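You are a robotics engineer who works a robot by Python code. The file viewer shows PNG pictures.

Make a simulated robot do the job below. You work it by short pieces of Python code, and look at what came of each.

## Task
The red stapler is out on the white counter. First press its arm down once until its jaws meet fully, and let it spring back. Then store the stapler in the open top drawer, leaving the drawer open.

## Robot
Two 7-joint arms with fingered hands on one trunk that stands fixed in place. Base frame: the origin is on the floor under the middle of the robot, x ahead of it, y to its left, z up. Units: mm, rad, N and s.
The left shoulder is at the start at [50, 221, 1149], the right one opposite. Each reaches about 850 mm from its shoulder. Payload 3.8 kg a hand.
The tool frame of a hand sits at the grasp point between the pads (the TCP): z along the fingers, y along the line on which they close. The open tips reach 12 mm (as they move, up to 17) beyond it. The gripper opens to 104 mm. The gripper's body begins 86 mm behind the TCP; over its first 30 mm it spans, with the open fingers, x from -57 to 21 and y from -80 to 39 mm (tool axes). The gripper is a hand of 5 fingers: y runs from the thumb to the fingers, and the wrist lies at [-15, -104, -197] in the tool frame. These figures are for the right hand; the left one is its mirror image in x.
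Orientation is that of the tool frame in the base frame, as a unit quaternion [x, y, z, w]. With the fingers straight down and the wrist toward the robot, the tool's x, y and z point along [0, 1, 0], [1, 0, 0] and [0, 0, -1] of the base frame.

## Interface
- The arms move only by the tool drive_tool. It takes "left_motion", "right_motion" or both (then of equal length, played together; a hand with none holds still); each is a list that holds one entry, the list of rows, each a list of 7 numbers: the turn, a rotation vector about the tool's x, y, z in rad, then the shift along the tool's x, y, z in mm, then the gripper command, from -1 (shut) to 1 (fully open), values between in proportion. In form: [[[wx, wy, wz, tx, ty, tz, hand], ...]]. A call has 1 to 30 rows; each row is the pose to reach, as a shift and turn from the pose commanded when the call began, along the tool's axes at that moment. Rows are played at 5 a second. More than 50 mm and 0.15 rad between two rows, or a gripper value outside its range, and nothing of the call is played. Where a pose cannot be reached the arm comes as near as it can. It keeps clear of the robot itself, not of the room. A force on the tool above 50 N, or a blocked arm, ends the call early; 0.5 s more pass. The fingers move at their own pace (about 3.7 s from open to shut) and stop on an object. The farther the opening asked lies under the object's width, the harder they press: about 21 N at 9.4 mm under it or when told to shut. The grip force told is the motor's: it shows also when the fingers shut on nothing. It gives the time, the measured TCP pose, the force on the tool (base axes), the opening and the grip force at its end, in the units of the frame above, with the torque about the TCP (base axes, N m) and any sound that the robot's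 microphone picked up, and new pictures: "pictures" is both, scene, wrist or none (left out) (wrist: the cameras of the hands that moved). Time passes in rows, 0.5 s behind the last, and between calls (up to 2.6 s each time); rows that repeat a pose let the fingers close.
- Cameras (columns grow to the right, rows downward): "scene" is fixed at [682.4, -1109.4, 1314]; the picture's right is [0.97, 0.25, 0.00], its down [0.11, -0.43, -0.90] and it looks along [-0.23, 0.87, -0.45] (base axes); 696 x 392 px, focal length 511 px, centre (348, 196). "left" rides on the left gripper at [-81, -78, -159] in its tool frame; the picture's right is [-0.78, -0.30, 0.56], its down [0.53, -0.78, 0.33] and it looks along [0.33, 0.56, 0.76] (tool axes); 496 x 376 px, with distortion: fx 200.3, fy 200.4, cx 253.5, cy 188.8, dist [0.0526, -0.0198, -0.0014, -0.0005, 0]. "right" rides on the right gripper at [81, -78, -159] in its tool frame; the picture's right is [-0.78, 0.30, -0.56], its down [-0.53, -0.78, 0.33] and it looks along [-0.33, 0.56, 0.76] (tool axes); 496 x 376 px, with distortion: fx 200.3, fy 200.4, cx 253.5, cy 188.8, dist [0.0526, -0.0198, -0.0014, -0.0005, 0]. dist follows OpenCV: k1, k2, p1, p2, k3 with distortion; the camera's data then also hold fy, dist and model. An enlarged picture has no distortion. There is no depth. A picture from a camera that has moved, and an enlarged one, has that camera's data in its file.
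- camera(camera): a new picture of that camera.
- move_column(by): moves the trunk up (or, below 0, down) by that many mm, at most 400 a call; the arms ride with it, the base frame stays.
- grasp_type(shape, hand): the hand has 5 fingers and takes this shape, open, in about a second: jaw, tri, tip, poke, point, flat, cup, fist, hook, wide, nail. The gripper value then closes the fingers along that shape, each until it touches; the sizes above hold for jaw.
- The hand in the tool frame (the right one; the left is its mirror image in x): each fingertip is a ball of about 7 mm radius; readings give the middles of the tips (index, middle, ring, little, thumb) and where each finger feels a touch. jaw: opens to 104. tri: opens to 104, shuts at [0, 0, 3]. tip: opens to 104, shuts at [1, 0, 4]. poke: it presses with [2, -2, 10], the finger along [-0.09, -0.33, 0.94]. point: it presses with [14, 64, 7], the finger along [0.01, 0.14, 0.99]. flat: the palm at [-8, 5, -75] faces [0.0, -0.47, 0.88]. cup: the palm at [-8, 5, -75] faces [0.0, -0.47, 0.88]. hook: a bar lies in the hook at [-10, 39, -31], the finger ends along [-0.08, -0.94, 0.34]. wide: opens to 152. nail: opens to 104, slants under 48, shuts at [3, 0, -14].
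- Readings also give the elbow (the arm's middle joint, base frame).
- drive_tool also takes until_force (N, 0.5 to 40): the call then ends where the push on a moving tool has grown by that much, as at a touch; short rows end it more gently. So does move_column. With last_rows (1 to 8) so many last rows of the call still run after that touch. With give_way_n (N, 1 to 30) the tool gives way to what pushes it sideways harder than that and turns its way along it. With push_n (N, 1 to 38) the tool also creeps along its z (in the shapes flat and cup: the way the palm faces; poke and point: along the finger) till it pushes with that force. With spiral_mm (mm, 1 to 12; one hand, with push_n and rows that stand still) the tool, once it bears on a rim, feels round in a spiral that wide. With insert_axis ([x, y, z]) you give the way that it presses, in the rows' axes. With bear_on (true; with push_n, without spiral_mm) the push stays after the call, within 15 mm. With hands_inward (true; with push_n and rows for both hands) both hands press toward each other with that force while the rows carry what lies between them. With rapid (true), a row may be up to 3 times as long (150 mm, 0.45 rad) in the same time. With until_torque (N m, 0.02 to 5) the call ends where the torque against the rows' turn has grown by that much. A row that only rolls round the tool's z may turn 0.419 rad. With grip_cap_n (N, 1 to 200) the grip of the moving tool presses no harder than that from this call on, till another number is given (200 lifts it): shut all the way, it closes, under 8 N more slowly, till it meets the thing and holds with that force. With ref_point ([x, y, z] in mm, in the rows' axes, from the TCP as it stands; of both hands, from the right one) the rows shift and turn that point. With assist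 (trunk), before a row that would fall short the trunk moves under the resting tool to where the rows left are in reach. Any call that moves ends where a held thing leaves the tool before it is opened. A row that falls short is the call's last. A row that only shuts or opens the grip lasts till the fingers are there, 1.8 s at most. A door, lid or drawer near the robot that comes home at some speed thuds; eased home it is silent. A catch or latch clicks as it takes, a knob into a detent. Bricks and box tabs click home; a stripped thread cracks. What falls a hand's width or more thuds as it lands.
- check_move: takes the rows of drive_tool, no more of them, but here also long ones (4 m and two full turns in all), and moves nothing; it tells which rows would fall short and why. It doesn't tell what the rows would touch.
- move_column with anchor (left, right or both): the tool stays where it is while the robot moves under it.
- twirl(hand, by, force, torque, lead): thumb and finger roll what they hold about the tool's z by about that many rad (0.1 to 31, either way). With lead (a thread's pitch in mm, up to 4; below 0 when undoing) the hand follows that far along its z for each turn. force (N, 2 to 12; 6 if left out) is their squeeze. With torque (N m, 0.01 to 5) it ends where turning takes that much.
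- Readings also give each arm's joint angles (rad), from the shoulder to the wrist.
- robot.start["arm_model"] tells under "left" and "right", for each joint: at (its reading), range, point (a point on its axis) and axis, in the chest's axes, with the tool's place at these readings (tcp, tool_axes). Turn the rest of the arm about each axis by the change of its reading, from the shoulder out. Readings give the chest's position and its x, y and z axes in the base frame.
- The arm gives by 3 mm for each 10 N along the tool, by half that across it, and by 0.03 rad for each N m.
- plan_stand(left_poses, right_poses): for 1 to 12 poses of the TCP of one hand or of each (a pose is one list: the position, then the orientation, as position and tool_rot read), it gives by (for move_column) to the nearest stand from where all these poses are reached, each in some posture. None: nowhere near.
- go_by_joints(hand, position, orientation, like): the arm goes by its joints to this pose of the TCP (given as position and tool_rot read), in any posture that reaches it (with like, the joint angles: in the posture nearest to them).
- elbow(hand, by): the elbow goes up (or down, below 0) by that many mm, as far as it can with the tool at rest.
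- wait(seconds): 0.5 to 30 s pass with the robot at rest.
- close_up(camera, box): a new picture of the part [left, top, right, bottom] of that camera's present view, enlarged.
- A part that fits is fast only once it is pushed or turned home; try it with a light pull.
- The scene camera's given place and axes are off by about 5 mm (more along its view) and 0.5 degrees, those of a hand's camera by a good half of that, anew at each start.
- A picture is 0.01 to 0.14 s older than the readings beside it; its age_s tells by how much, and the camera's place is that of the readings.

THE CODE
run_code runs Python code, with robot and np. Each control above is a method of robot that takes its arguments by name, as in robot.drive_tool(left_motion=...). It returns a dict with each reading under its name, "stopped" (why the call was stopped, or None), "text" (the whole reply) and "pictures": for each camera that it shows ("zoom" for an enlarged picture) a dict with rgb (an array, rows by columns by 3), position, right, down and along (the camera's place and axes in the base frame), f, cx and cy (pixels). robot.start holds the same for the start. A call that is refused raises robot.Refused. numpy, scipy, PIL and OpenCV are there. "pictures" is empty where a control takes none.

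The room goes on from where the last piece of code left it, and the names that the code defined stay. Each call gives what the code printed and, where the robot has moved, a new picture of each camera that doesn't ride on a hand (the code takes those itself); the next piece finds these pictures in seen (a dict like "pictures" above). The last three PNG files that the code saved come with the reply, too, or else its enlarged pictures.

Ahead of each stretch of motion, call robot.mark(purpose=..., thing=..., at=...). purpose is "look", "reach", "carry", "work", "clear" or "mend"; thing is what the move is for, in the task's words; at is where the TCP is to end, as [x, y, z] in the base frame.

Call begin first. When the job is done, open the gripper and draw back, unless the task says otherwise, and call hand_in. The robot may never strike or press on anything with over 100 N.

Request:
begin()

```text
The code runs in /workdir/runs/start0.
t: 0.0
left_position: [489.0, -89.6, 1123.7]
left_tool_rot: [0.707, 0.707, 0.0, 0.0]
left_contact_force: [0.9, -0.5, 0.3]
left_torque: [0.0, -0.01, -0.02]
left_width: 103.5
left_gripper_force: 0.1
left_shape: jaw
left_fingertips: [[-6.6, 58.0, 3.3], [10.9, 58.8, 3.6], [28.3, 60.1, 0.1], [43.5, 57.2, -19.4], [-0.9, -58.6, 2.2]]
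left_joint angles: [1.623, 0.0, -0.974, 1.583, 0.747, -2.011, 1.152]
left_elbow: [341.0, 198.9, 1140.8]
right_position: [308.4, -429.3, 1026.6]
right_tool_rot: [0.707, 0.707, -0.001, -0.001]
right_contact_force: [0.1, -0.6, -0.3]
right_torque: [0.0, 0.0, 0.01]
right_width: 103.7
right_gripper_force: 0.2
right_shape: jaw
right_fingertips: [[6.2, 57.7, 3.0], [-11.4, 59.4, 3.9], [-27.7, 59.2, 0.2], [-42.4, 57.7, -19.3], [0.1, -58.7, 1.8]]
right_joint angles: [-0.246, 0.794, 1.14, 2.402, 1.297, -1.822, 0.099]
right_elbow: [-7.7, -448.8, 970.0]
trunk travel left (down, up): [-227.0, 230.0]
chest position: [10.6, 0.0, 1154.0]
chest axes: [[0.9903, 0.0, -0.1389], [0.0, 1.0, 0.0001], [0.1389, -0.0001, 0.9903]]
at 0 s; pictures: scene
```

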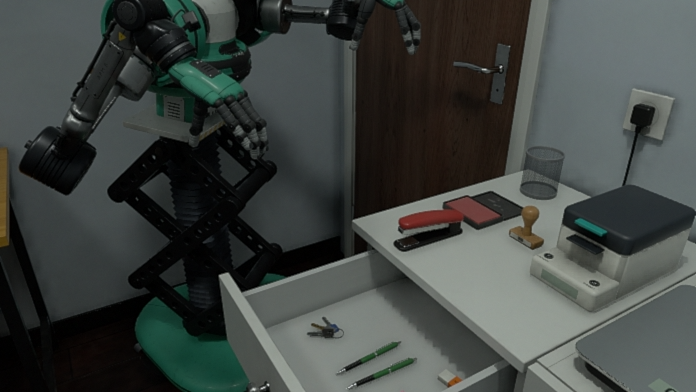

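```python
from PIL import Image
import json
print(robot.start.keys())
print(robot.start['arm_model'])
s=robot.start['pictures']['scene']
print({k:v for k,v in s.items() if k!='rgb'})
def sv(r,name,key=None,scale=1):
    p=r['pictures']; k=key or list(p)[0]
    im=Image.fromarray(p[k]['rgb'])
    if scale!=1: im=im.resize((im.width*scale,im.height*scale),Image.LANCZOS)
    im.save(name); return p[k]
z1=sv(robot.close_up(camera='scene',box=[380,180,500,270]),'z1.png')
print({k:v for k,v in z1.items() if k!='rgb'}, z1['rgb'].shape)
l0=sv(robot.camera(camera='left'),'l0.png',scale=2)
r0=sv(robot.camera(camera='right'),'r0.png',scale=2)
print({k:v for k,v in l0.items() if k!='rgb'})
print({k:v for k,v in r0.items() if k!='rgb'})
```

```text
dict_keys(['stopped', 'text', 't', 'left_position', 'left_tool_rot', 'left_contact_force', 'left_torque', 'left_width', 'left_gripper_force', 'left_shape', 'left_fingertips', 'left_joint angles', 'left_elbow', 'right_position', 'right_tool_rot', 'right_contact_force', 'right_torque', 'right_width', 'right_gripper_force', 'right_shape', 'right_fingertips', 'right_joint angles', 'right_elbow', 'trunk travel left (down, up)', 'chest position', 'chest axes', 'pictures', 'arm_model'])
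{'left': {'at': [1.62246, 0.00087, -0.97354, 1.58249, 0.74665, -2.0101, 1.15192], 'range': [[-1.15192, 2.96706], [-0.40143, 2.56563], [-2.56563, 2.56563], [0.03491, 2.51327], [-2.86234, 2.86234], [-2.00713, 2.00713], [-3.00197, 3.00197]], 'point': [[39.7, 152.2, 0.2], [39.7, 221.3, 0.2], [127.2, 221.3, 4.7], [330.5, 197.0, 31.9], [355.9, 110.0, 92.6], [346.9, -74.4, 217.7], [385.8, -74.4, 178.8]], 'axis': [[0.0, -1.0, 0.0001], [-0.0518, 0.0001, 0.9987], [-0.9987, -0.0008, -0.0518], [0.0433, -0.5625, -0.8256], [0.04, 0.8267, -0.5612], [-0.6462, -0.407, -0.6456], [-0.7068, 0.0, 0.7074]], 'slides': [False, False, False, False, False, False, False], 'tcp': [477.7, -89.4, 36.9], 'tool_axes': [[-0.0001, 1.0, -0.0001], [0.9903, 0.0001, 0.1388], [0.1388, -0.0001, -0.9903]]}, 'right': {'at': [-0.24627, 0.79343, 1.13987, 2.4014, 1.29695, -1.8223, 0.09966], 'range': [[-1.15192, 2.96706], [-0.40143, 2.56563], [-2.56563, 2.56563], [0.03491, 2.51327], [-2.86234, 2.86234], [-2.00713, 2.00713], [-3.00197, 3.00197]], 'point': [[39.7, -151.9, 0.3], [39.7, -220.9, 0.3], [24.8, -283.4, -59.3], [6.5, -448.0, -182.8], [68.5, -466.0, -94.9], [181.3, -444.5, 96.3], [220.1, -444.5, 57.4]], 'axis': [[0.0, -1.0, 0.0001], [-0.9699, 0.0, 0.2436], [-0.1709, -0.7128, -0.6802], [-0.8087, -0.2929, 0.5101], [0.5058, 0.0964, 0.8572], [0.0704, -0.995, 0.0704], [0.7069, -0.0001, -0.7073]], 'slides': [False, False, False, False, False, False, False], 'tcp': [312.1, -429.5, -84.6], 'tool_axes': [[0.0, 1.0, -0.0001], [0.9903, 0.0, 0.1388], [0.1388, -0.0001, -0.9903]]}}
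{'position': array([  682.4, -1109.4,  1314. ]), 'right': array([0.9672, 0.2541, 0.    ]), 'down': array([ 0.1134, -0.4315, -0.895 ]), 'along': array([-0.2274,  0.8656, -0.4462]), 'f': 510.6, 'cx': 348.0, 'cy': 196.0, 'age_s': 0.116}
{'position': array([  682.4, -1109.4,  1314. ]), 'right': array([0.9672, 0.2541, 0.    ]), 'down': array([ 0.1134, -0.4315, -0.895 ]), 'along': array([-0.2274,  0.8656, -0.4462]), 'f': 2224.1, 'cx': -52.7, 'cy': 69.7, 'age_s': 0.116} (392, 696, 3)
{'position': array([ 410.8, -171.2, 1282.9]), 'right': array([-0.295 , -0.7759, -0.5577]), 'down': array([-0.7761,  0.5351, -0.3337]), 'along': array([ 0.5573,  0.3344, -0.7601]), 'f': 200.3, 'cx': 253.5, 'cy': 188.8, 'fy': 200.4, 'dist': array([ 0.0526, -0.0198, -0.0014, -0.0005,  0.    ]), 'model': 'radial', 'age_s': 0.019}
{'position': array([ 230.1, -349.1, 1184.3]), 'right': array([ 0.2967, -0.7757,  0.557 ]), 'down': array([-0.7768, -0.5353, -0.3316]), 'along': array([ 0.5554, -0.3343, -0.7614]), 'f': 200.3, 'cx': 253.5, 'cy': 188.8, 'fy': 200.4, 'dist': array([ 0.0526, -0.0198, -0.0014, -0.0005,  0.    ]), 'model': 'radial', 'age_s': 0.034}
at 0 s; pictures: z1.png, l0.png, r0.png
```

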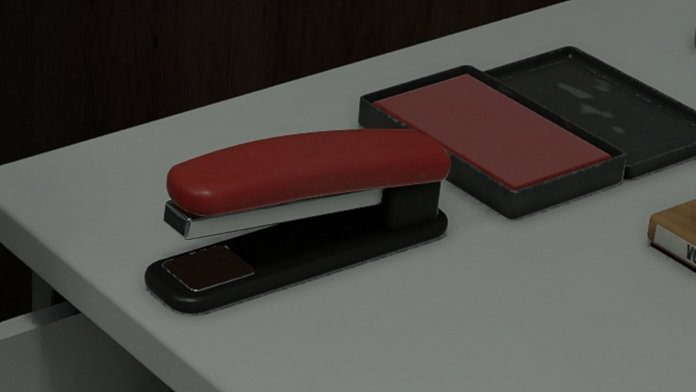

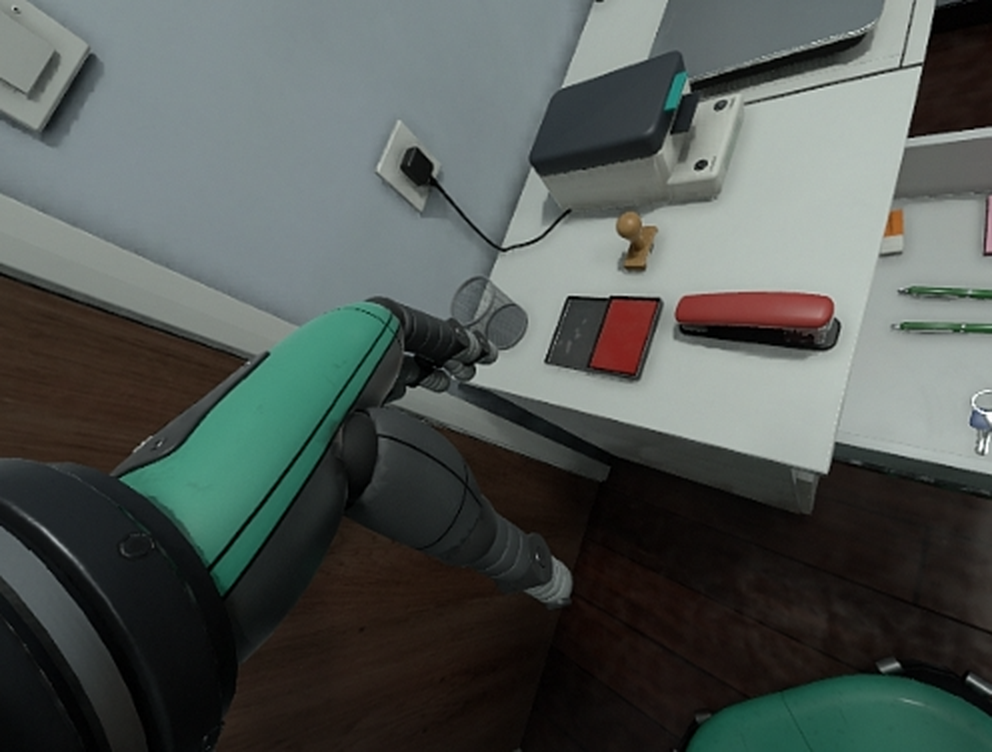

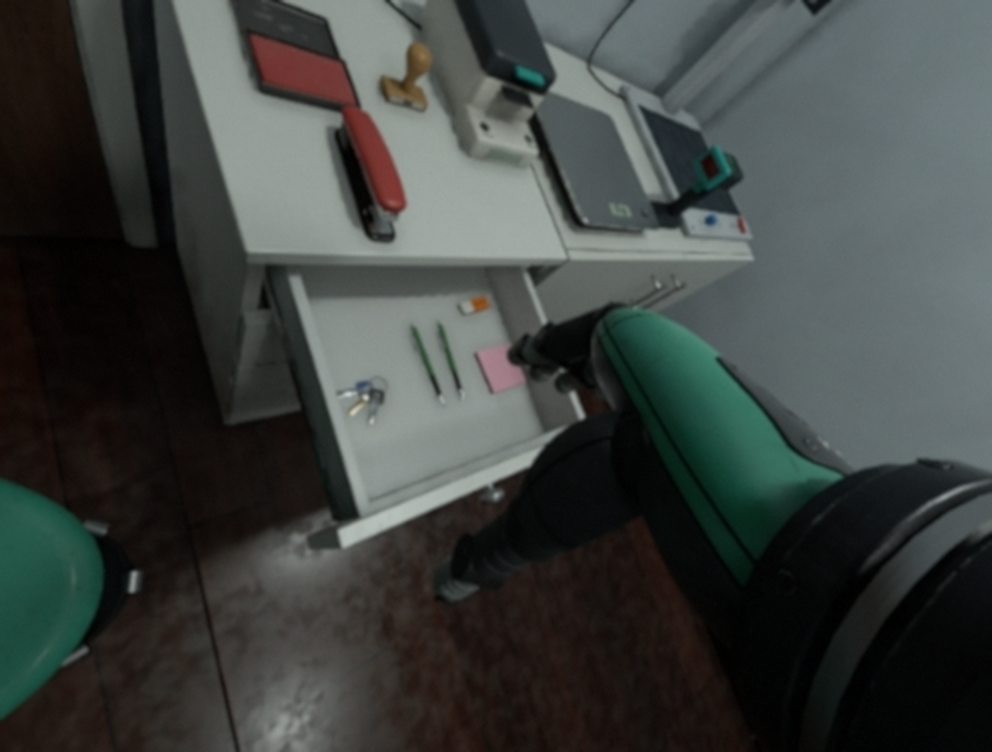

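```python
import cv2
from scipy.spatial.transform import Rotation as R
def ray(p,u,v):
    if 'dist' in p and p.get('dist') is not None:
        K=np.array([[p['f'],0,p['cx']],[0,p.get('fy',p['f']),p['cy']],[0,0,1]])
        x,y=cv2.undistortPoints(np.array([[[u,v]]],float),K,np.array(p['dist'],float))[0,0]
    else:
        x=(u-p['cx'])/p['f']; y=(v-p['cy'])/p.get('fy',p['f'])
    d=np.array(p['along'])+x*np.array(p['right'])+y*np.array(p['down'])
    return np.array(p['position'],float), d/np.linalg.norm(d)
def tri(*obs):
    A=np.zeros((3,3));b=np.zeros(3);rs=[ray(*o) for o in obs]
    for o,d in rs:
        M=np.eye(3)-np.outer(d,d);A+=M;b+=M@o
    X=np.linalg.solve(A,b)
    return X.round(1),[round(float(np.linalg.norm(np.cross(X-o,d))),1) for o,d in rs]
def onz(p,u,v,z):
    o,d=ray(p,u,v); return (o+d*(z-o[2])/d[2]).round(1)
def proj(p,X):
    X=np.array(X,float)-p['position']
    c=np.array([X@p['right'],X@p['down'],X@p['along']])
    if 'dist' in p and p.get('dist') is not None:
        K=np.array([[p['f'],0,p['cx']],[0,p.get('fy',p['f']),p['cy']],[0,0,1]])
        return cv2.projectPoints(c.reshape(1,3),np.zeros(3),np.zeros(3),K,np.array(p['dist'],float))[0].ravel()
    return np.array([p['cx']+p['f']*c[0]/c[2],p['cy']+p['f']*c[1]/c[2]])
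zl=sv(robot.close_up(camera='left',box=[325,115,445,205]),'zl.png',scale=2)
zr=sv(robot.close_up(camera='right',box=[120,45,240,135]),'zr.png',scale=2)
sc=sv(robot.camera(camera='scene'),'sc.png',scale=2)
print(zl['rgb'].shape,{k:v for k,v in zl.items() if k!='rgb'})
```

```text
(375, 496, 3) {'position': array([ 410.8, -171.2, 1282.9]), 'right': array([-0.295 , -0.7759, -0.5577]), 'down': array([-0.7761,  0.5351, -0.3337]), 'along': array([ 0.5573,  0.3344, -0.7601]), 'f': 845.3, 'cx': -293.8, 'cy': 306.9, 'age_s': 0.019}
at 0 s; pictures: zl.png, zr.png, sc.png
```

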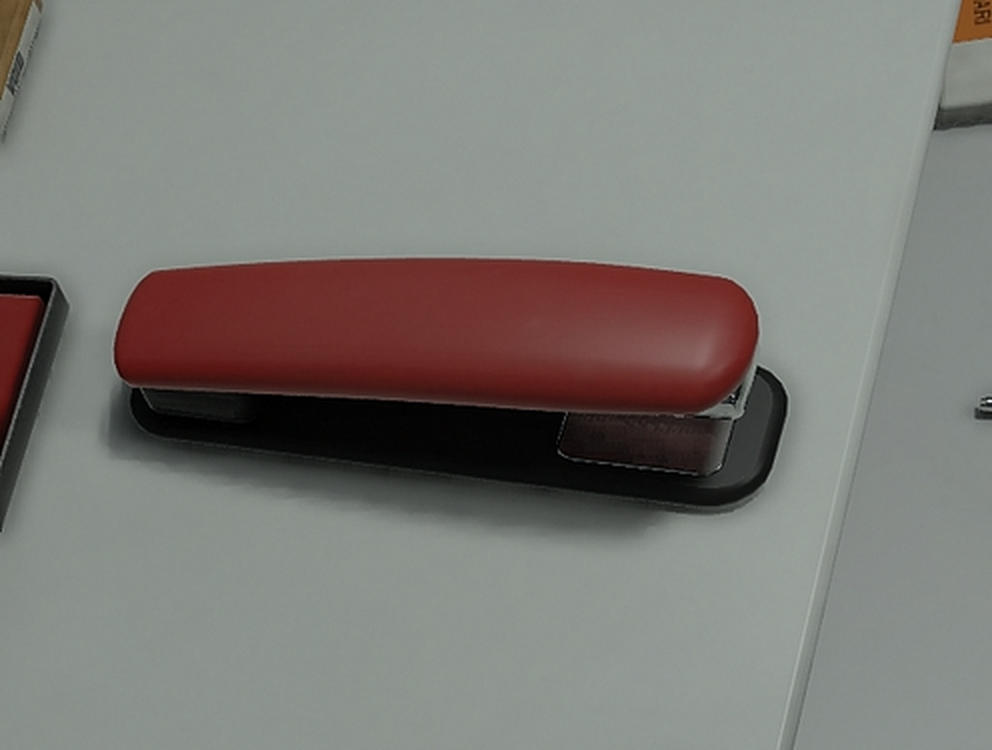

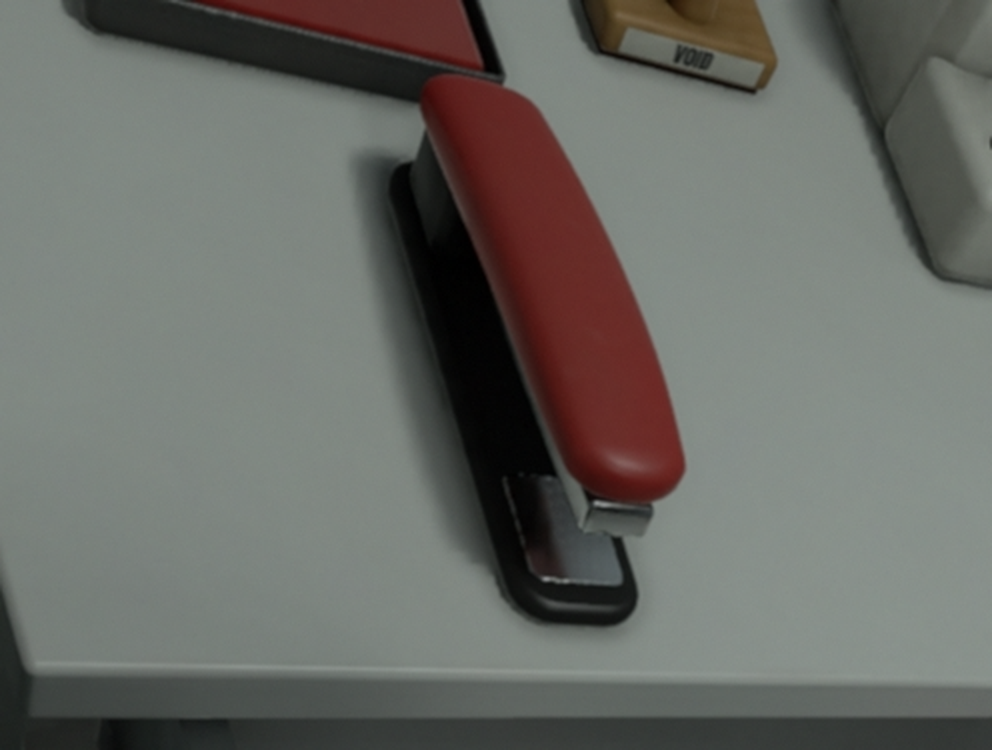

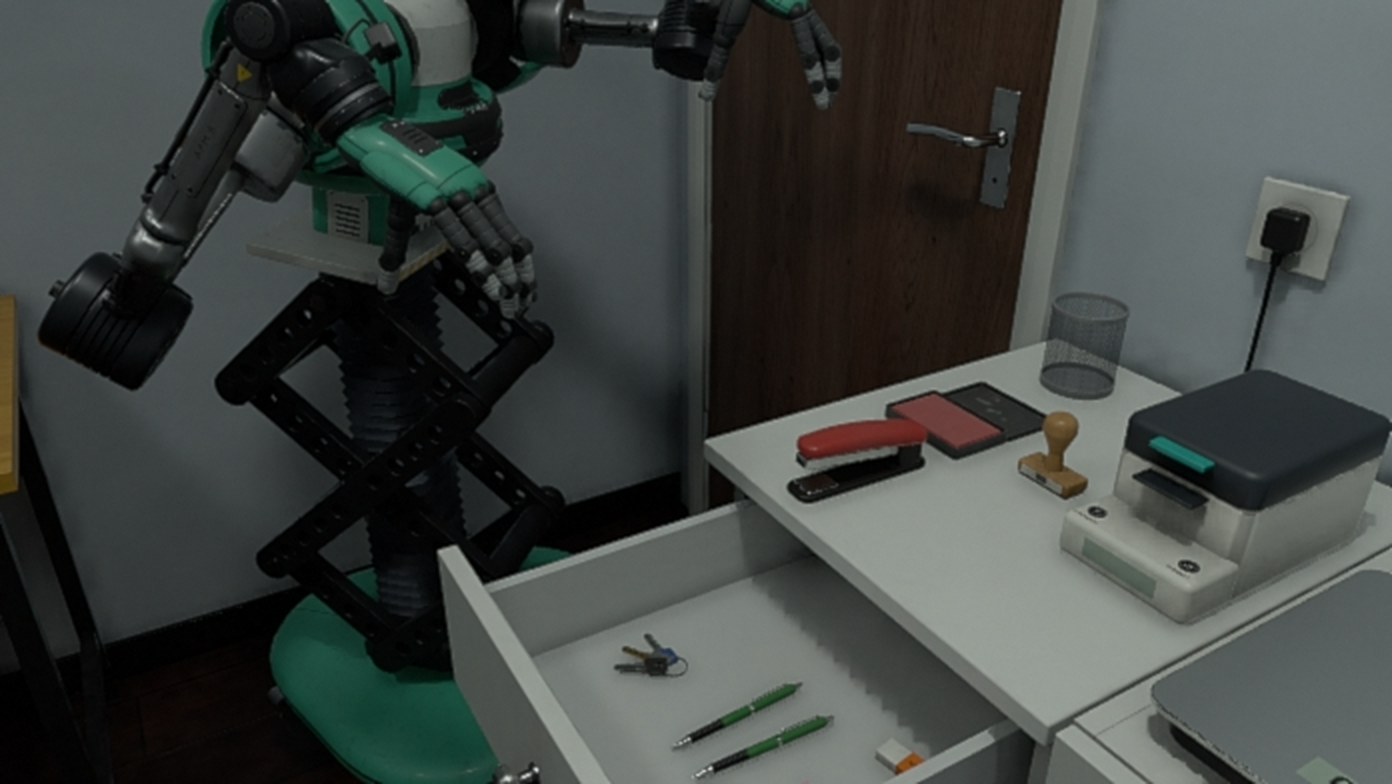

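```python
h=lambda p,u,v:(p,u/2,v/2)
print('anvil FL',tri((z1,162,263),h(zr,535,580),h(zl,718,475)))
print('anvil BL',tri((z1,222,243),h(zr,503,476),h(zl,558,455)))
print('anvil FR',tri((z1,196,291),h(zr,623,584)))
print('c1',tri(h(sc,706,441),h(l0,829,473),h(zr,30,668)))
print('c2',tri(h(sc,1048,727),h(l0,922,65),h(r0,567,259)))
print('pen1 back',tri(h(sc,801,685),h(l0,891,327),h(r0,413,324)))
print('pen2 back',tri(h(sc,832,718),h(l0,897,291),h(r0,440,321)))
print('pen1 tip',tri(h(sc,673,748),h(r0,444,405)))
print('pen2 tip',tri(h(sc,694,777),h(r0,463,400)))
print('front top corner',tri(h(sc,440,550),h(r0,341,547)))
zd=sv(robot.close_up(camera='right',box=[120,120,320,280]),'zd.png',scale=2)
zs=sv(robot.close_up(camera='scene',box=[210,230,530,392]),'zs.png',scale=2)
zld=sv(robot.close_up(camera='left',box=[340,20,496,260]),'zld.png',scale=2)
```

```text
anvil FL (array([ 565.1, -295.4,  812.4]), [1.8, 3.8, 4.4])
anvil BL (array([ 588.1, -273.1,  813.1]), [2.0, 4.0, 5.0])
anvil FR (array([ 580.4, -312.6,  811.6]), [1.3, 1.3])
c1 (array([ 461.9, -227.2,  803.3]), [1.5, 3.4, 2.9])
c2 (array([ 783.7, -546.2,  801.5]), [2.1, 6.7, 5.2])
pen1 back (array([ 595.7, -398.5,  662.6]), [1.8, 3.8, 2.5])
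pen2 back (array([ 629.9, -431.7,  663. ]), [3.0, 5.1, 2.4])
pen1 tip (array([ 502.6, -498.7,  661.9]), [0.7, 0.7])
pen2 tip (array([ 527.6, -523.2,  660.8]), [0.9, 0.9])
front top corner (array([ 269.1, -436.2,  778.9]), [0.8, 0.8])
at 0 s; pictures: zd.png, zs.png, zld.png
```

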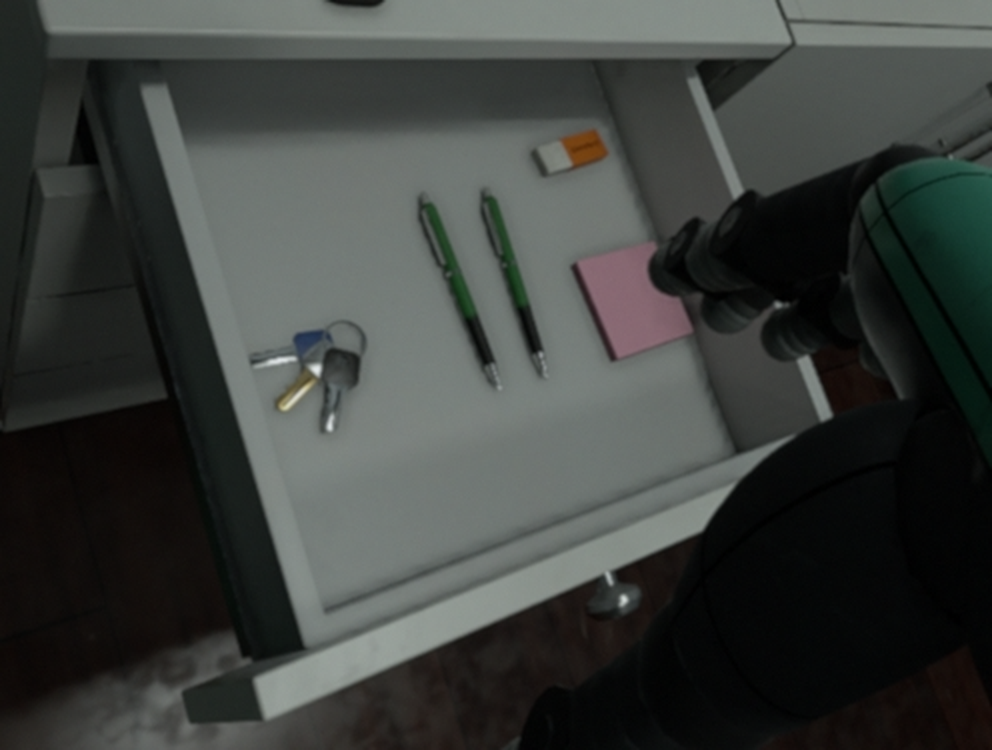

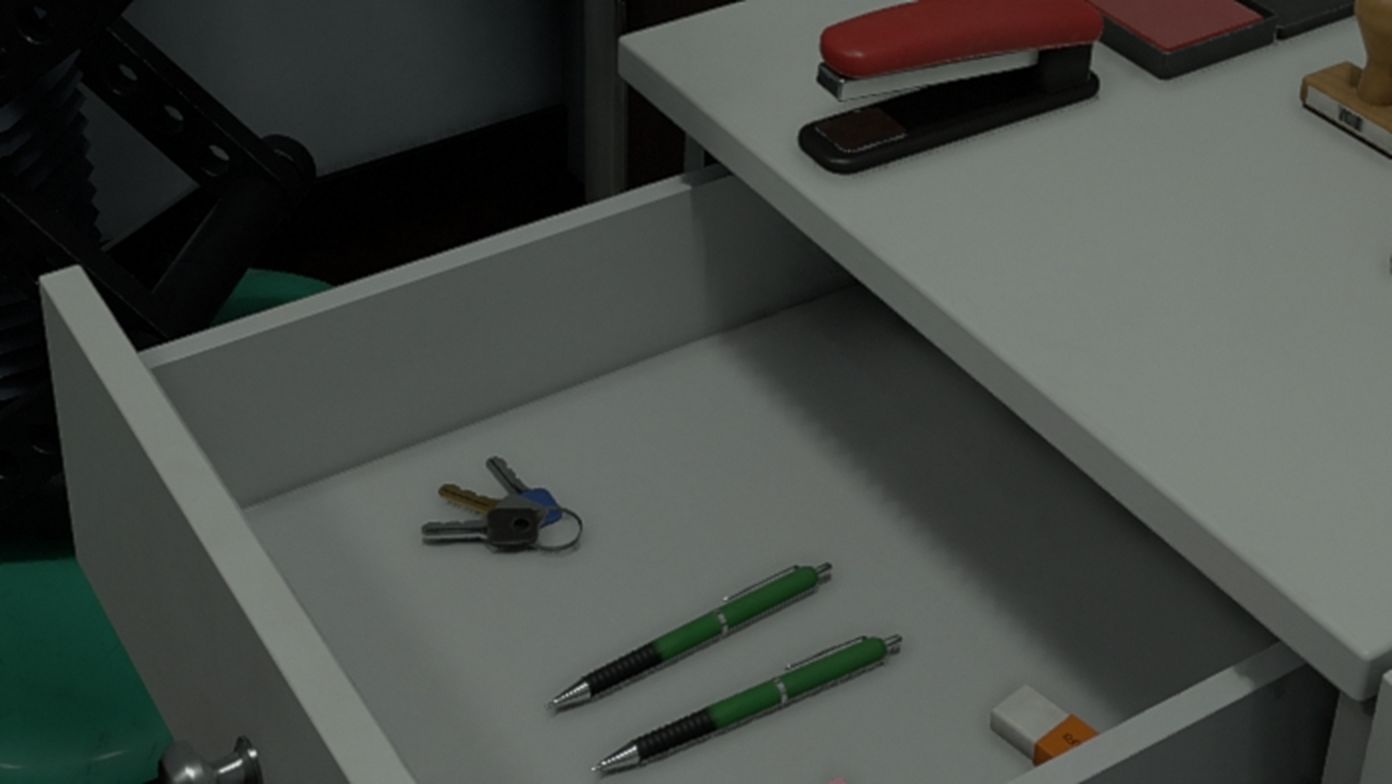

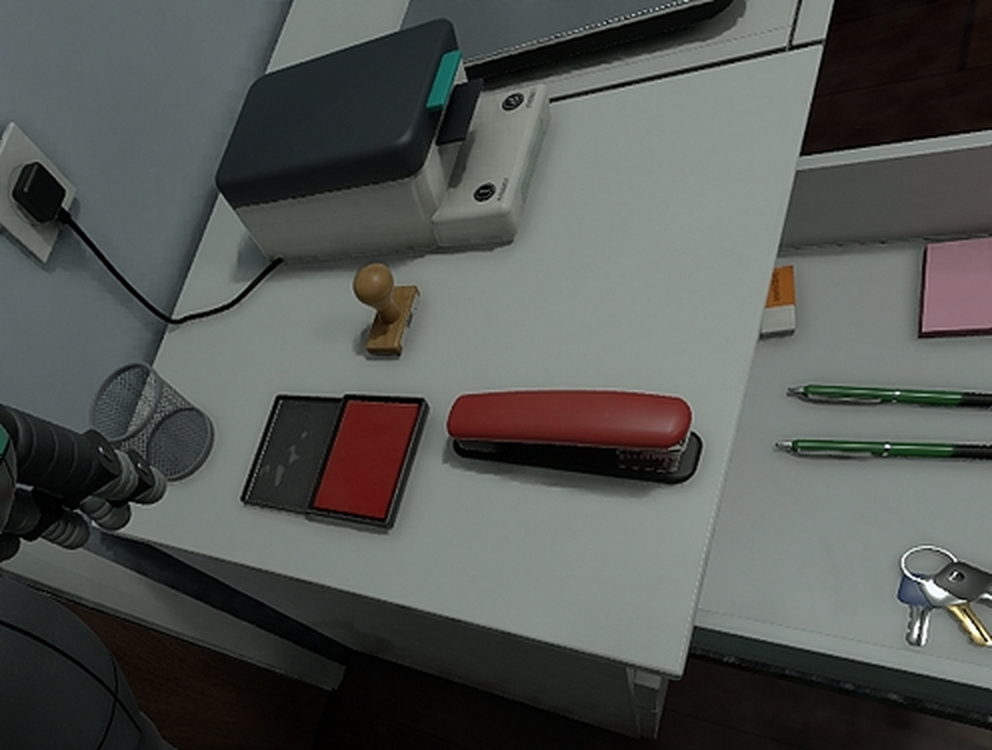

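```python
from PIL import ImageDraw
st=robot.start
def tips(r,hand):
    Rm=R.from_quat(r[hand+'_tool_rot']).as_matrix()
    return np.array(r[hand+'_position'])+np.array(r[hand+'_fingertips'])@Rm.T
def draw(p,pts,name,scale=2,rad=None,gain=1.0,lines=None):
    im=Image.fromarray(np.clip(255*(p['rgb']/255.)**(1/gain),0,255).astype(np.uint8)); im=im.resize((im.width*scale,im.height*scale),Image.LANCZOS)
    d=ImageDraw.Draw(im)
    for X in pts:
        u,v=proj(p,X)*scale
        rr=3 if rad is None else rad*p['f']/((np.array(X)-p['position'])@p['along'])*scale
        d.ellipse([u-rr,v-rr,u+rr,v+rr],outline=(255,255,0))
    for L in (lines or []):
        d.line([tuple(proj(p,X)*scale) for X in L],fill=(0,255,255))
    im.save(name)
fr=robot.close_up(camera='scene',box=[175,105,291,170])['pictures']['zoom']
fl=robot.close_up(camera='scene',box=[330,0,446,65])['pictures']['zoom']
draw(fr,tips(st,'right'),'fr.png',rad=7,gain=1.5)
draw(fl,tips(st,'left'),'fl.png',rad=7,gain=1.5)
z2=robot.close_up(camera='scene',box=[370,197,486,262])['pictures']['zoom']
draw(z2,[],'z2.png',gain=1.6)
```

```text
at 0 s; pictures: fr.png, fl.png, z2.png
```

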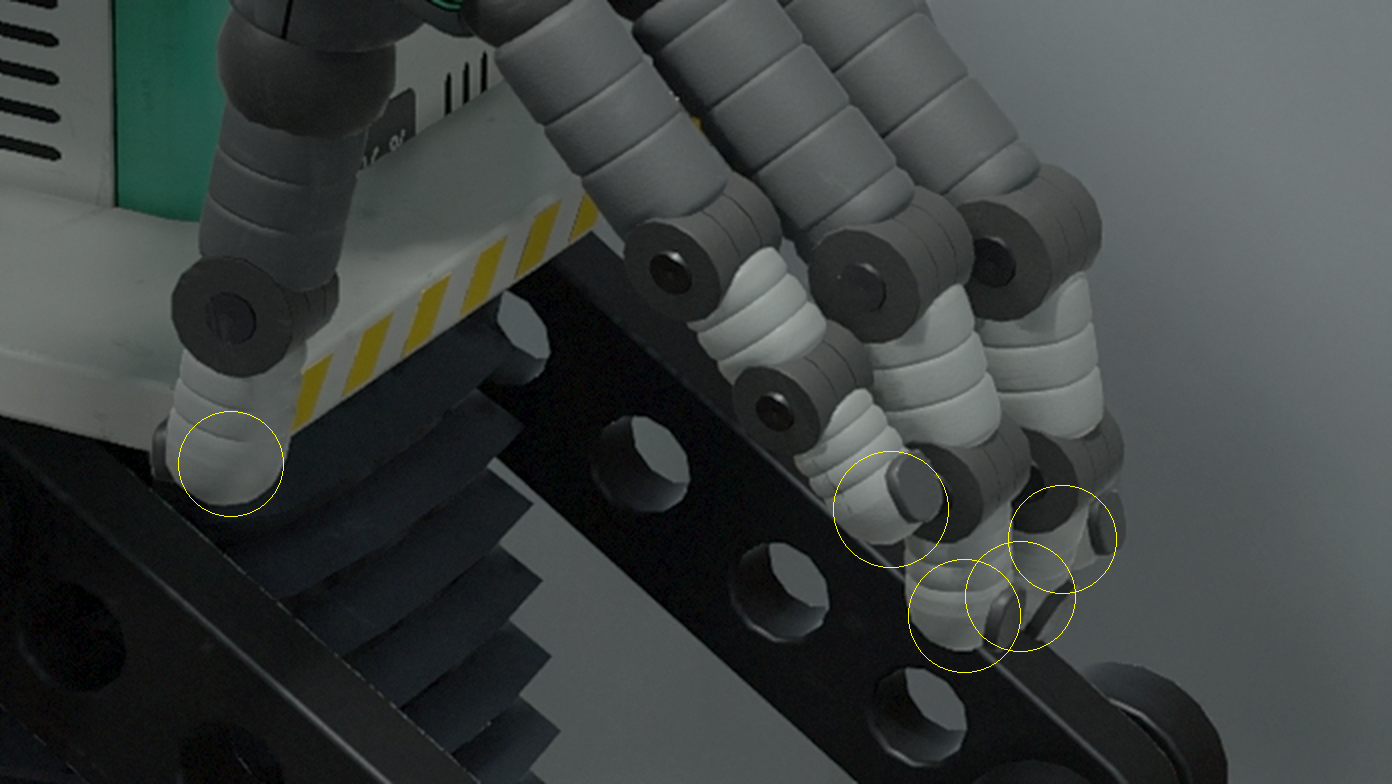

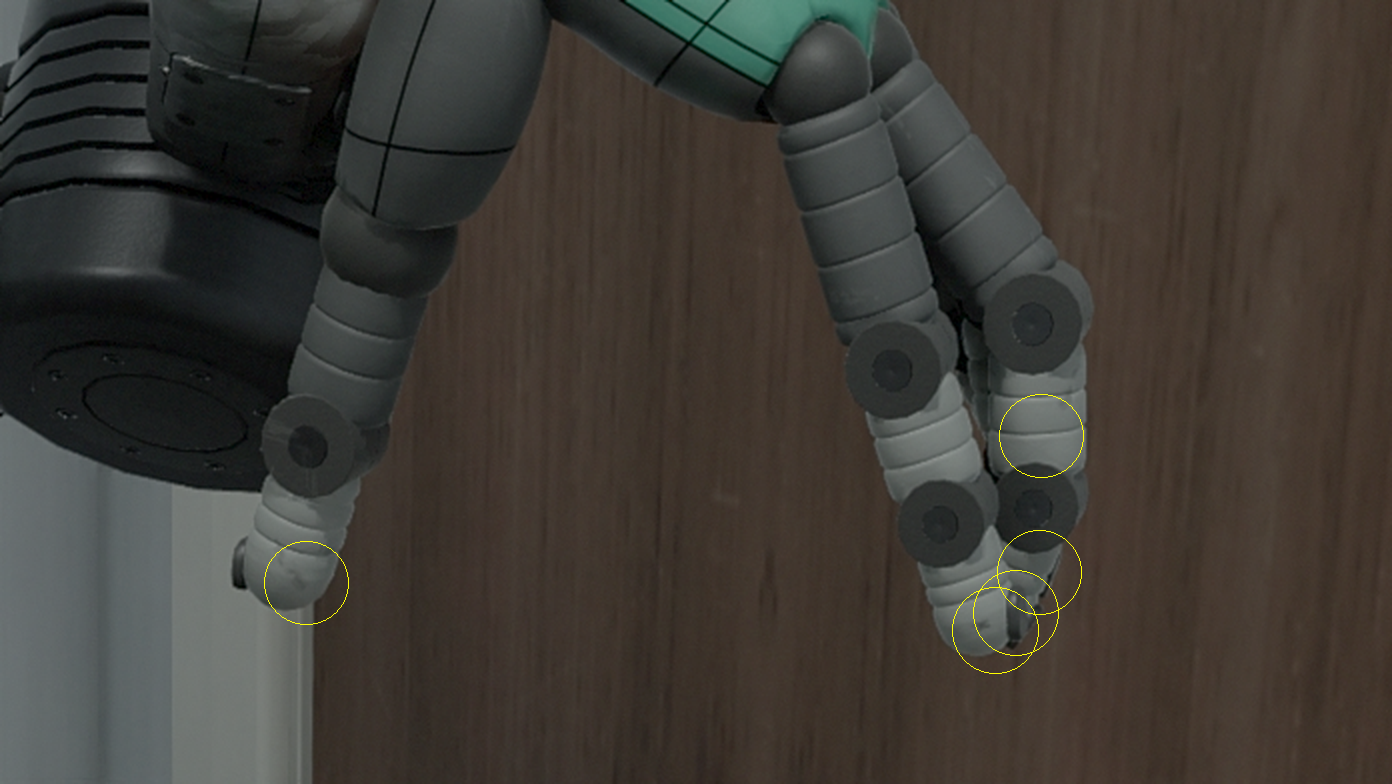

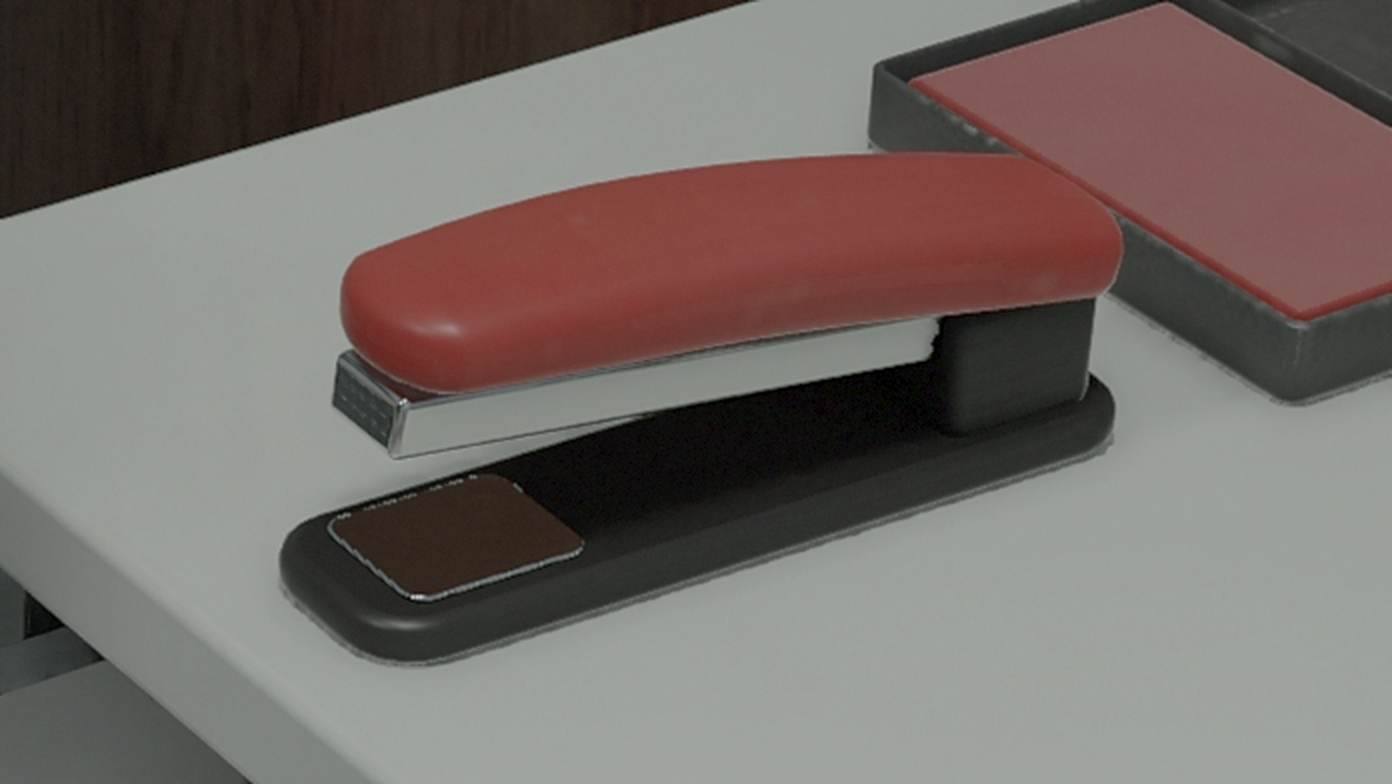

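```python
hr=robot.close_up(camera='right',box=[150,150,370,317])['pictures']['zoom']
hl=robot.close_up(camera='left',box=[150,150,370,317])['pictures']['zoom']
draw(hr,tips(st,'right'),'hr.png',rad=7,gain=1.6)
draw(hl,tips(st,'left'),'hl.png',rad=7,gain=1.6)
zl2=robot.close_up(camera='left',box=[335,130,425,198])['pictures']['zoom']
draw(zl2,[],'zl2.png',gain=1.6)
```

```text
at 0 s; pictures: hr.png, hl.png, zl2.png
```

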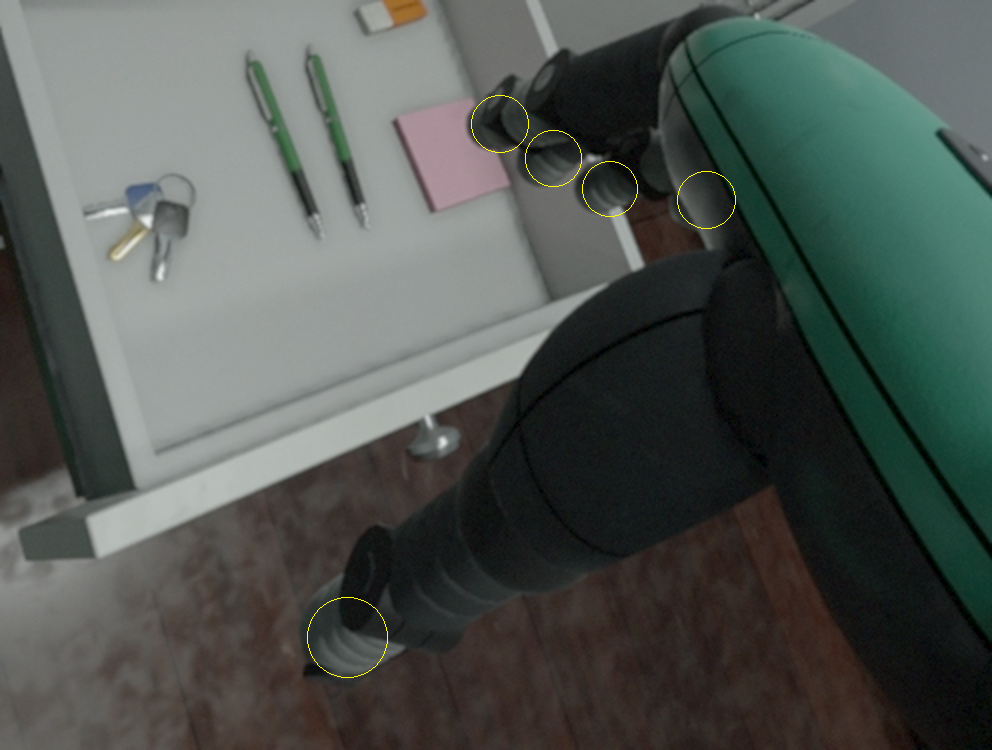

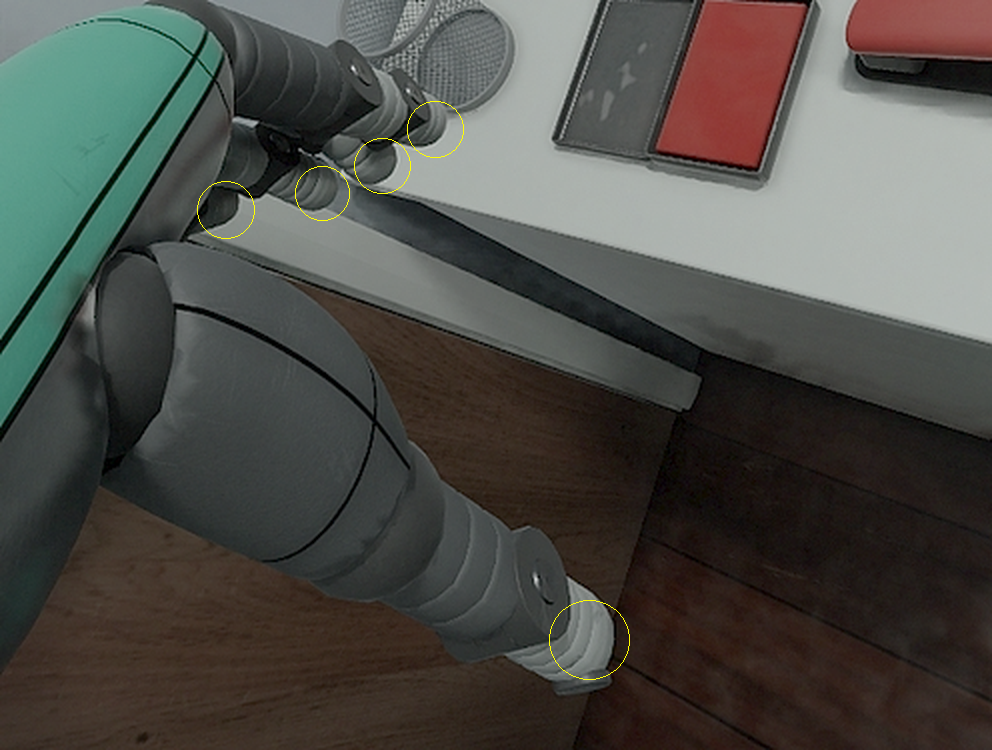

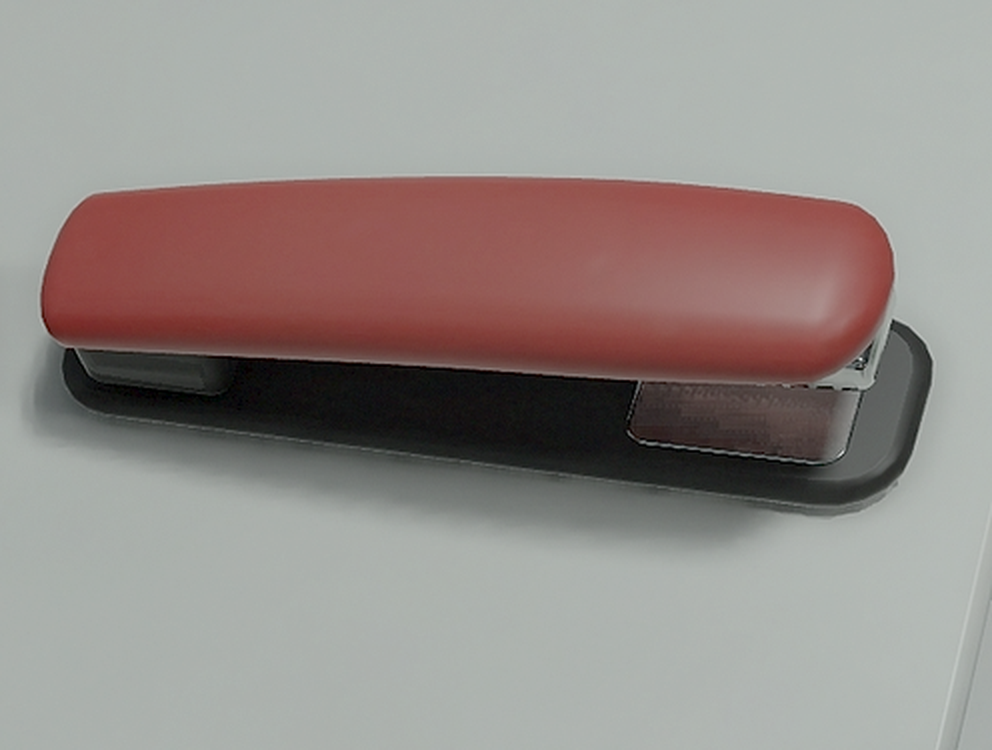

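```python
from scipy.optimize import least_squares
def corr(p,x):
    q=dict(p); B=np.array([p['right'],p['down'],p['along']]).T
    q['position']=np.array(p['position'])+B@x[:3]
    B2=B@R.from_rotvec(x[3:6]).as_matrix()
    q['right'],q['down'],q['along']=B2.T
    return q
S,L,Rr=0,1,2
pts={
'aFL':[(S,z2,331,525),(Rr,zr,535,580),(L,zl2,838,461)],
'aBL':[(S,z2,505,474),(Rr,zr,505,476),(L,zl2,631,440)],
'aFR':[(S,z2,420,599),(Rr,zr,620,583)],
'c1':[(S,zs,621,39),(L,zld,683,675),(Rr,zr,30,668)],
'c2':[(S,zs,1367,660),(L,zld,823,44),(Rr,zd,793,42)],
'p1b':[(S,zs,831,567),(L,zld,775,447),(Rr,zd,422,193)],
'p2b':[(S,zs,901,639),(L,zld,787,392),(Rr,zd,486,187)],
'p1t':[(S,zs,547,709),(Rr,zd,501,391)],
'p2t':[(S,zs,592,770),(Rr,zd,546,379)],
'k1':[(S,zs,491,459),(L,zld,917,645)],
'k2':[(S,zs,441,489),(L,zld,985,643),(Rr,zd,279,408)],
'k3':[(S,zs,422,532),(Rr,zd,327,433)],
'i1':[(S,z2,910,80),(L,zld,387,519)],
'i2':[(S,z2,1300,318),(L,zld,422,403),(Rr,zr,484,68)],
'i3':[(S,z2,1168,3),(L,zld,312,508)],
'st':[(S,zs,838,778),(L,zld,926,245),(Rr,zd,577,261)],
'ftop':[(S,zs,40,277),(Rr,zd,266,719)],
'ftop2':[(S,zs,79,266),(Rr,zd,252,677)],
'magBR':[(S,z2,394,457),(Rr,zr,645,535)],
'magBL':[(S,z2,333,404),(Rr,zr,583,532),(L,zl2,873,386)],
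'magTR':[(S,z2,402,402),(Rr,zr,653,507)],
}
tr,tl=tips(st,'right'),tips(st,'left')
known=[(S,fr,227,451,tr[4]),(S,fr,959,603,tr[2]),(S,fr,880,500,tr[3]),(S,fl,288,566,tl[4]),(S,fl,973,619,tl[0]),
(L,hl,420,120,tl[0]),(L,hl,370,158,tl[1]),(L,hl,310,185,tl[2]),(L,hl,577,645,tl[4]),
(Rr,hr,497,125,tr[0]),(Rr,hr,550,160,tr[1]),(Rr,hr,607,190,tr[2]),(Rr,hr,343,642,tr[4])]
names=list(pts)
X0=np.array([tri(*[(p,u/2,v/2) for c,p,u,v in pts[n]])[0] for n in names])
def res(x):
    cs=x[:18].reshape(3,6); X=x[18:].reshape(-1,3); r=[]
    def e(c,p,u,v,P,sig):
        q=corr(p,cs[c]); dep=(P-q['position'])@q['along']
        return list((proj(q,P)-np.array([u,v])/2)*dep/q['f']/sig)
    for n,P in zip(names,X):
        for o in pts[n]: r+=e(*o,P,1.0)
    for c,p,u,v,P in known: r+=e(c,p,u,v,P,1.0)
    r+=list(cs[0,:3]/[4,4,8])+list(cs[0,3:]/0.007)
    for c in (1,2): r+=list(cs[c,:3]/2.5)+list(cs[c,3:]/0.005)
    return np.array(r)
sol=least_squares(res,np.r_[np.zeros(18),X0.ravel()],x_scale='jac')
CS=sol.x[:18].reshape(3,6); P=dict(zip(names,sol.x[18:].reshape(-1,3)))
np.set_printoptions(suppress=True,precision=4,linewidth=150)
print(CS, np.sqrt(np.mean(sol.fun**2)))
O=P['c1'].copy(); O[2]=0
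ea=P['c2']-P['c1']; ea[2]=0; ea/=np.linalg.norm(ea); eb=np.cross([0,0,1],ea); ez=np.array([0,0,1.])
ab=lambda X:np.array([(X-O)@ea,(X-O)@eb,X[2]]).round(1)
W=lambda a,b,z:O+a*ea+b*eb+z*ez
print(ea)
for n in names: print(n,P[n].round(1),ab(P[n]))
```

```text
[[ 4.6507 -1.0161  1.394  -0.0028 -0.0033 -0.0016]
 [ 3.5803  0.7407  3.9978 -0.0028  0.0005  0.0199]
 [-1.9692 -0.9076 -4.8232  0.0013  0.0105 -0.004 ]] 3.4260866544530693
[ 0.7064 -0.7078  0.    ]
aFL [ 564.8 -293.7  810.1] [122.   24.4 810.1]
aBL [ 588.1 -271.8  810.2] [123.   56.4 810.2]
aFR [ 582.5 -312.   811.3] [147.5  24.  811.3]
c1 [ 461.3 -224.6  800.1] [  0.    0.  800.1]
c2 [ 781.8 -545.8  801. ] [453.8  -0.  801. ]
p1b [ 595.2 -394.5  659.4] [214.8 -25.3 659.4]
p2b [ 628.9 -428.5  659.8] [262.7 -25.5 659.8]
p1t [ 504.3 -502.9  662.9] [ 227.4 -166.2  662.9]
p2t [ 529.  -527.4  663.2] [ 262.2 -166.   663.2]
k1 [ 435.  -359.4  653.8] [  76.8 -113.8  653.8]
k2 [ 423.2 -388.5  657.5] [  89.1 -142.8  657.5]
k3 [ 424.8 -421.4  662.2] [ 113.5 -164.9  662.2]
i1 [ 639.  -130.8  816.8] [ 59.1 192.  816.8]
i2 [ 707.8 -199.4  817.3] [156.3 192.3 817.3]
i3 [682.4 -85.3 816.2] [ 57.6 254.9 816.2]
st [ 629.3 -523.3  685.4] [330.2 -92.1 685.4]
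ftop [ 270.2 -439.   777.7] [  16.7 -286.7  777.7]
ftop2 [ 281.5 -426.7  776.9] [  16.1 -270.   776.9]
magBR [ 577.7 -312.   836.2] [144.1  20.6 836.2]
magBL [ 565.  -298.8  835.3] [125.7  21.  835.3]
magTR [ 578.4 -310.3  845.1] [143.4  22.3 845.1]
at 0 s; pictures: none, as the robot has not moved
```

```python
pts.pop('st'); names=list(pts)
X0=np.array([tri(*[(p,u/2,v/2) for c,p,u,v in pts[n]])[0] for n in names])
sol=least_squares(res,np.r_[np.zeros(18),X0.ravel()],x_scale='jac',loss='soft_l1',f_scale=1.5)
CS=sol.x[:18].reshape(3,6); P=dict(zip(names,sol.x[18:].reshape(-1,3)))
print(CS, np.sqrt(np.mean(sol.fun**2)), np.abs(sol.fun).max())
O=P['c1'].copy(); O[2]=0
ea=P['c2']-P['c1']; ea[2]=0; ea/=np.linalg.norm(ea); eb=np.cross([0,0,1],ea)
print(ea)
for n in names: print(n,P[n].round(1),ab(P[n]))
cS=lambda p:corr(p,CS[0]); cL=lambda p:corr(p,CS[1]); cR=lambda p:corr(p,CS[2])
```

```text
[[-0.4236 -0.2566 -1.843  -0.003   0.0028  0.001 ]
 [ 2.1453  0.9963  2.7666 -0.0038  0.0031  0.0026]
 [ 0.6889 -1.0988 -1.5301 -0.0025  0.0018  0.0065]] 0.4752176287049805 1.2927970974333896
[ 0.7074 -0.7068  0.    ]
aFL [ 566.8 -295.9  810. ] [122.3  24.8 810. ]
aBL [ 590.2 -273.9  809.9] [123.4  56.8 809.9]
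aFR [ 583.5 -313.3  810.1] [146.4  24.2 810.1]
c1 [ 462.8 -226.9  800.9] [  0.    0.  800.9]
c2 [ 784.6 -548.5  799.7] [455.    0.  799.7]
p1b [ 597.1 -397.   659. ] [215.2 -25.3 659. ]
p2b [ 631.  -431.1  659.2] [263.2 -25.5 659.2]
p1t [ 503.5 -502.   659.1] [ 223.2 -165.8  659.1]
p2t [ 528.1 -526.6  659.1] [ 258.  -165.8  659.1]
k1 [ 438.5 -365.3  657.3] [  80.6 -115.1  657.3]
k2 [ 424.5 -391.2  658.5] [  89.  -143.3  658.5]
k3 [ 424.6 -420.1  659.2] [ 109.5 -163.7  659.2]
i1 [ 641.3 -132.   815.8] [ 59.1 193.3 815.8]
i2 [ 710.9 -200.9  816.2] [157.1 193.7 816.2]
i3 [685.  -85.4 814.5] [ 57.1 257.2 814.5]
ftop [ 269.9 -437.9  776.2] [  12.7 -285.6  776.2]
ftop2 [ 281.4 -425.8  775.4] [  12.2 -268.9  775.4]
magBR [ 578.6 -313.5  835.2] [143.1  20.6 835.2]
magBL [ 567.  -301.   835.1] [126.1  21.3 835.1]
magTR [ 579.3 -311.9  844.2] [142.5  22.2 844.2]
at 0 s; pictures: none, as the robot has not moved
```

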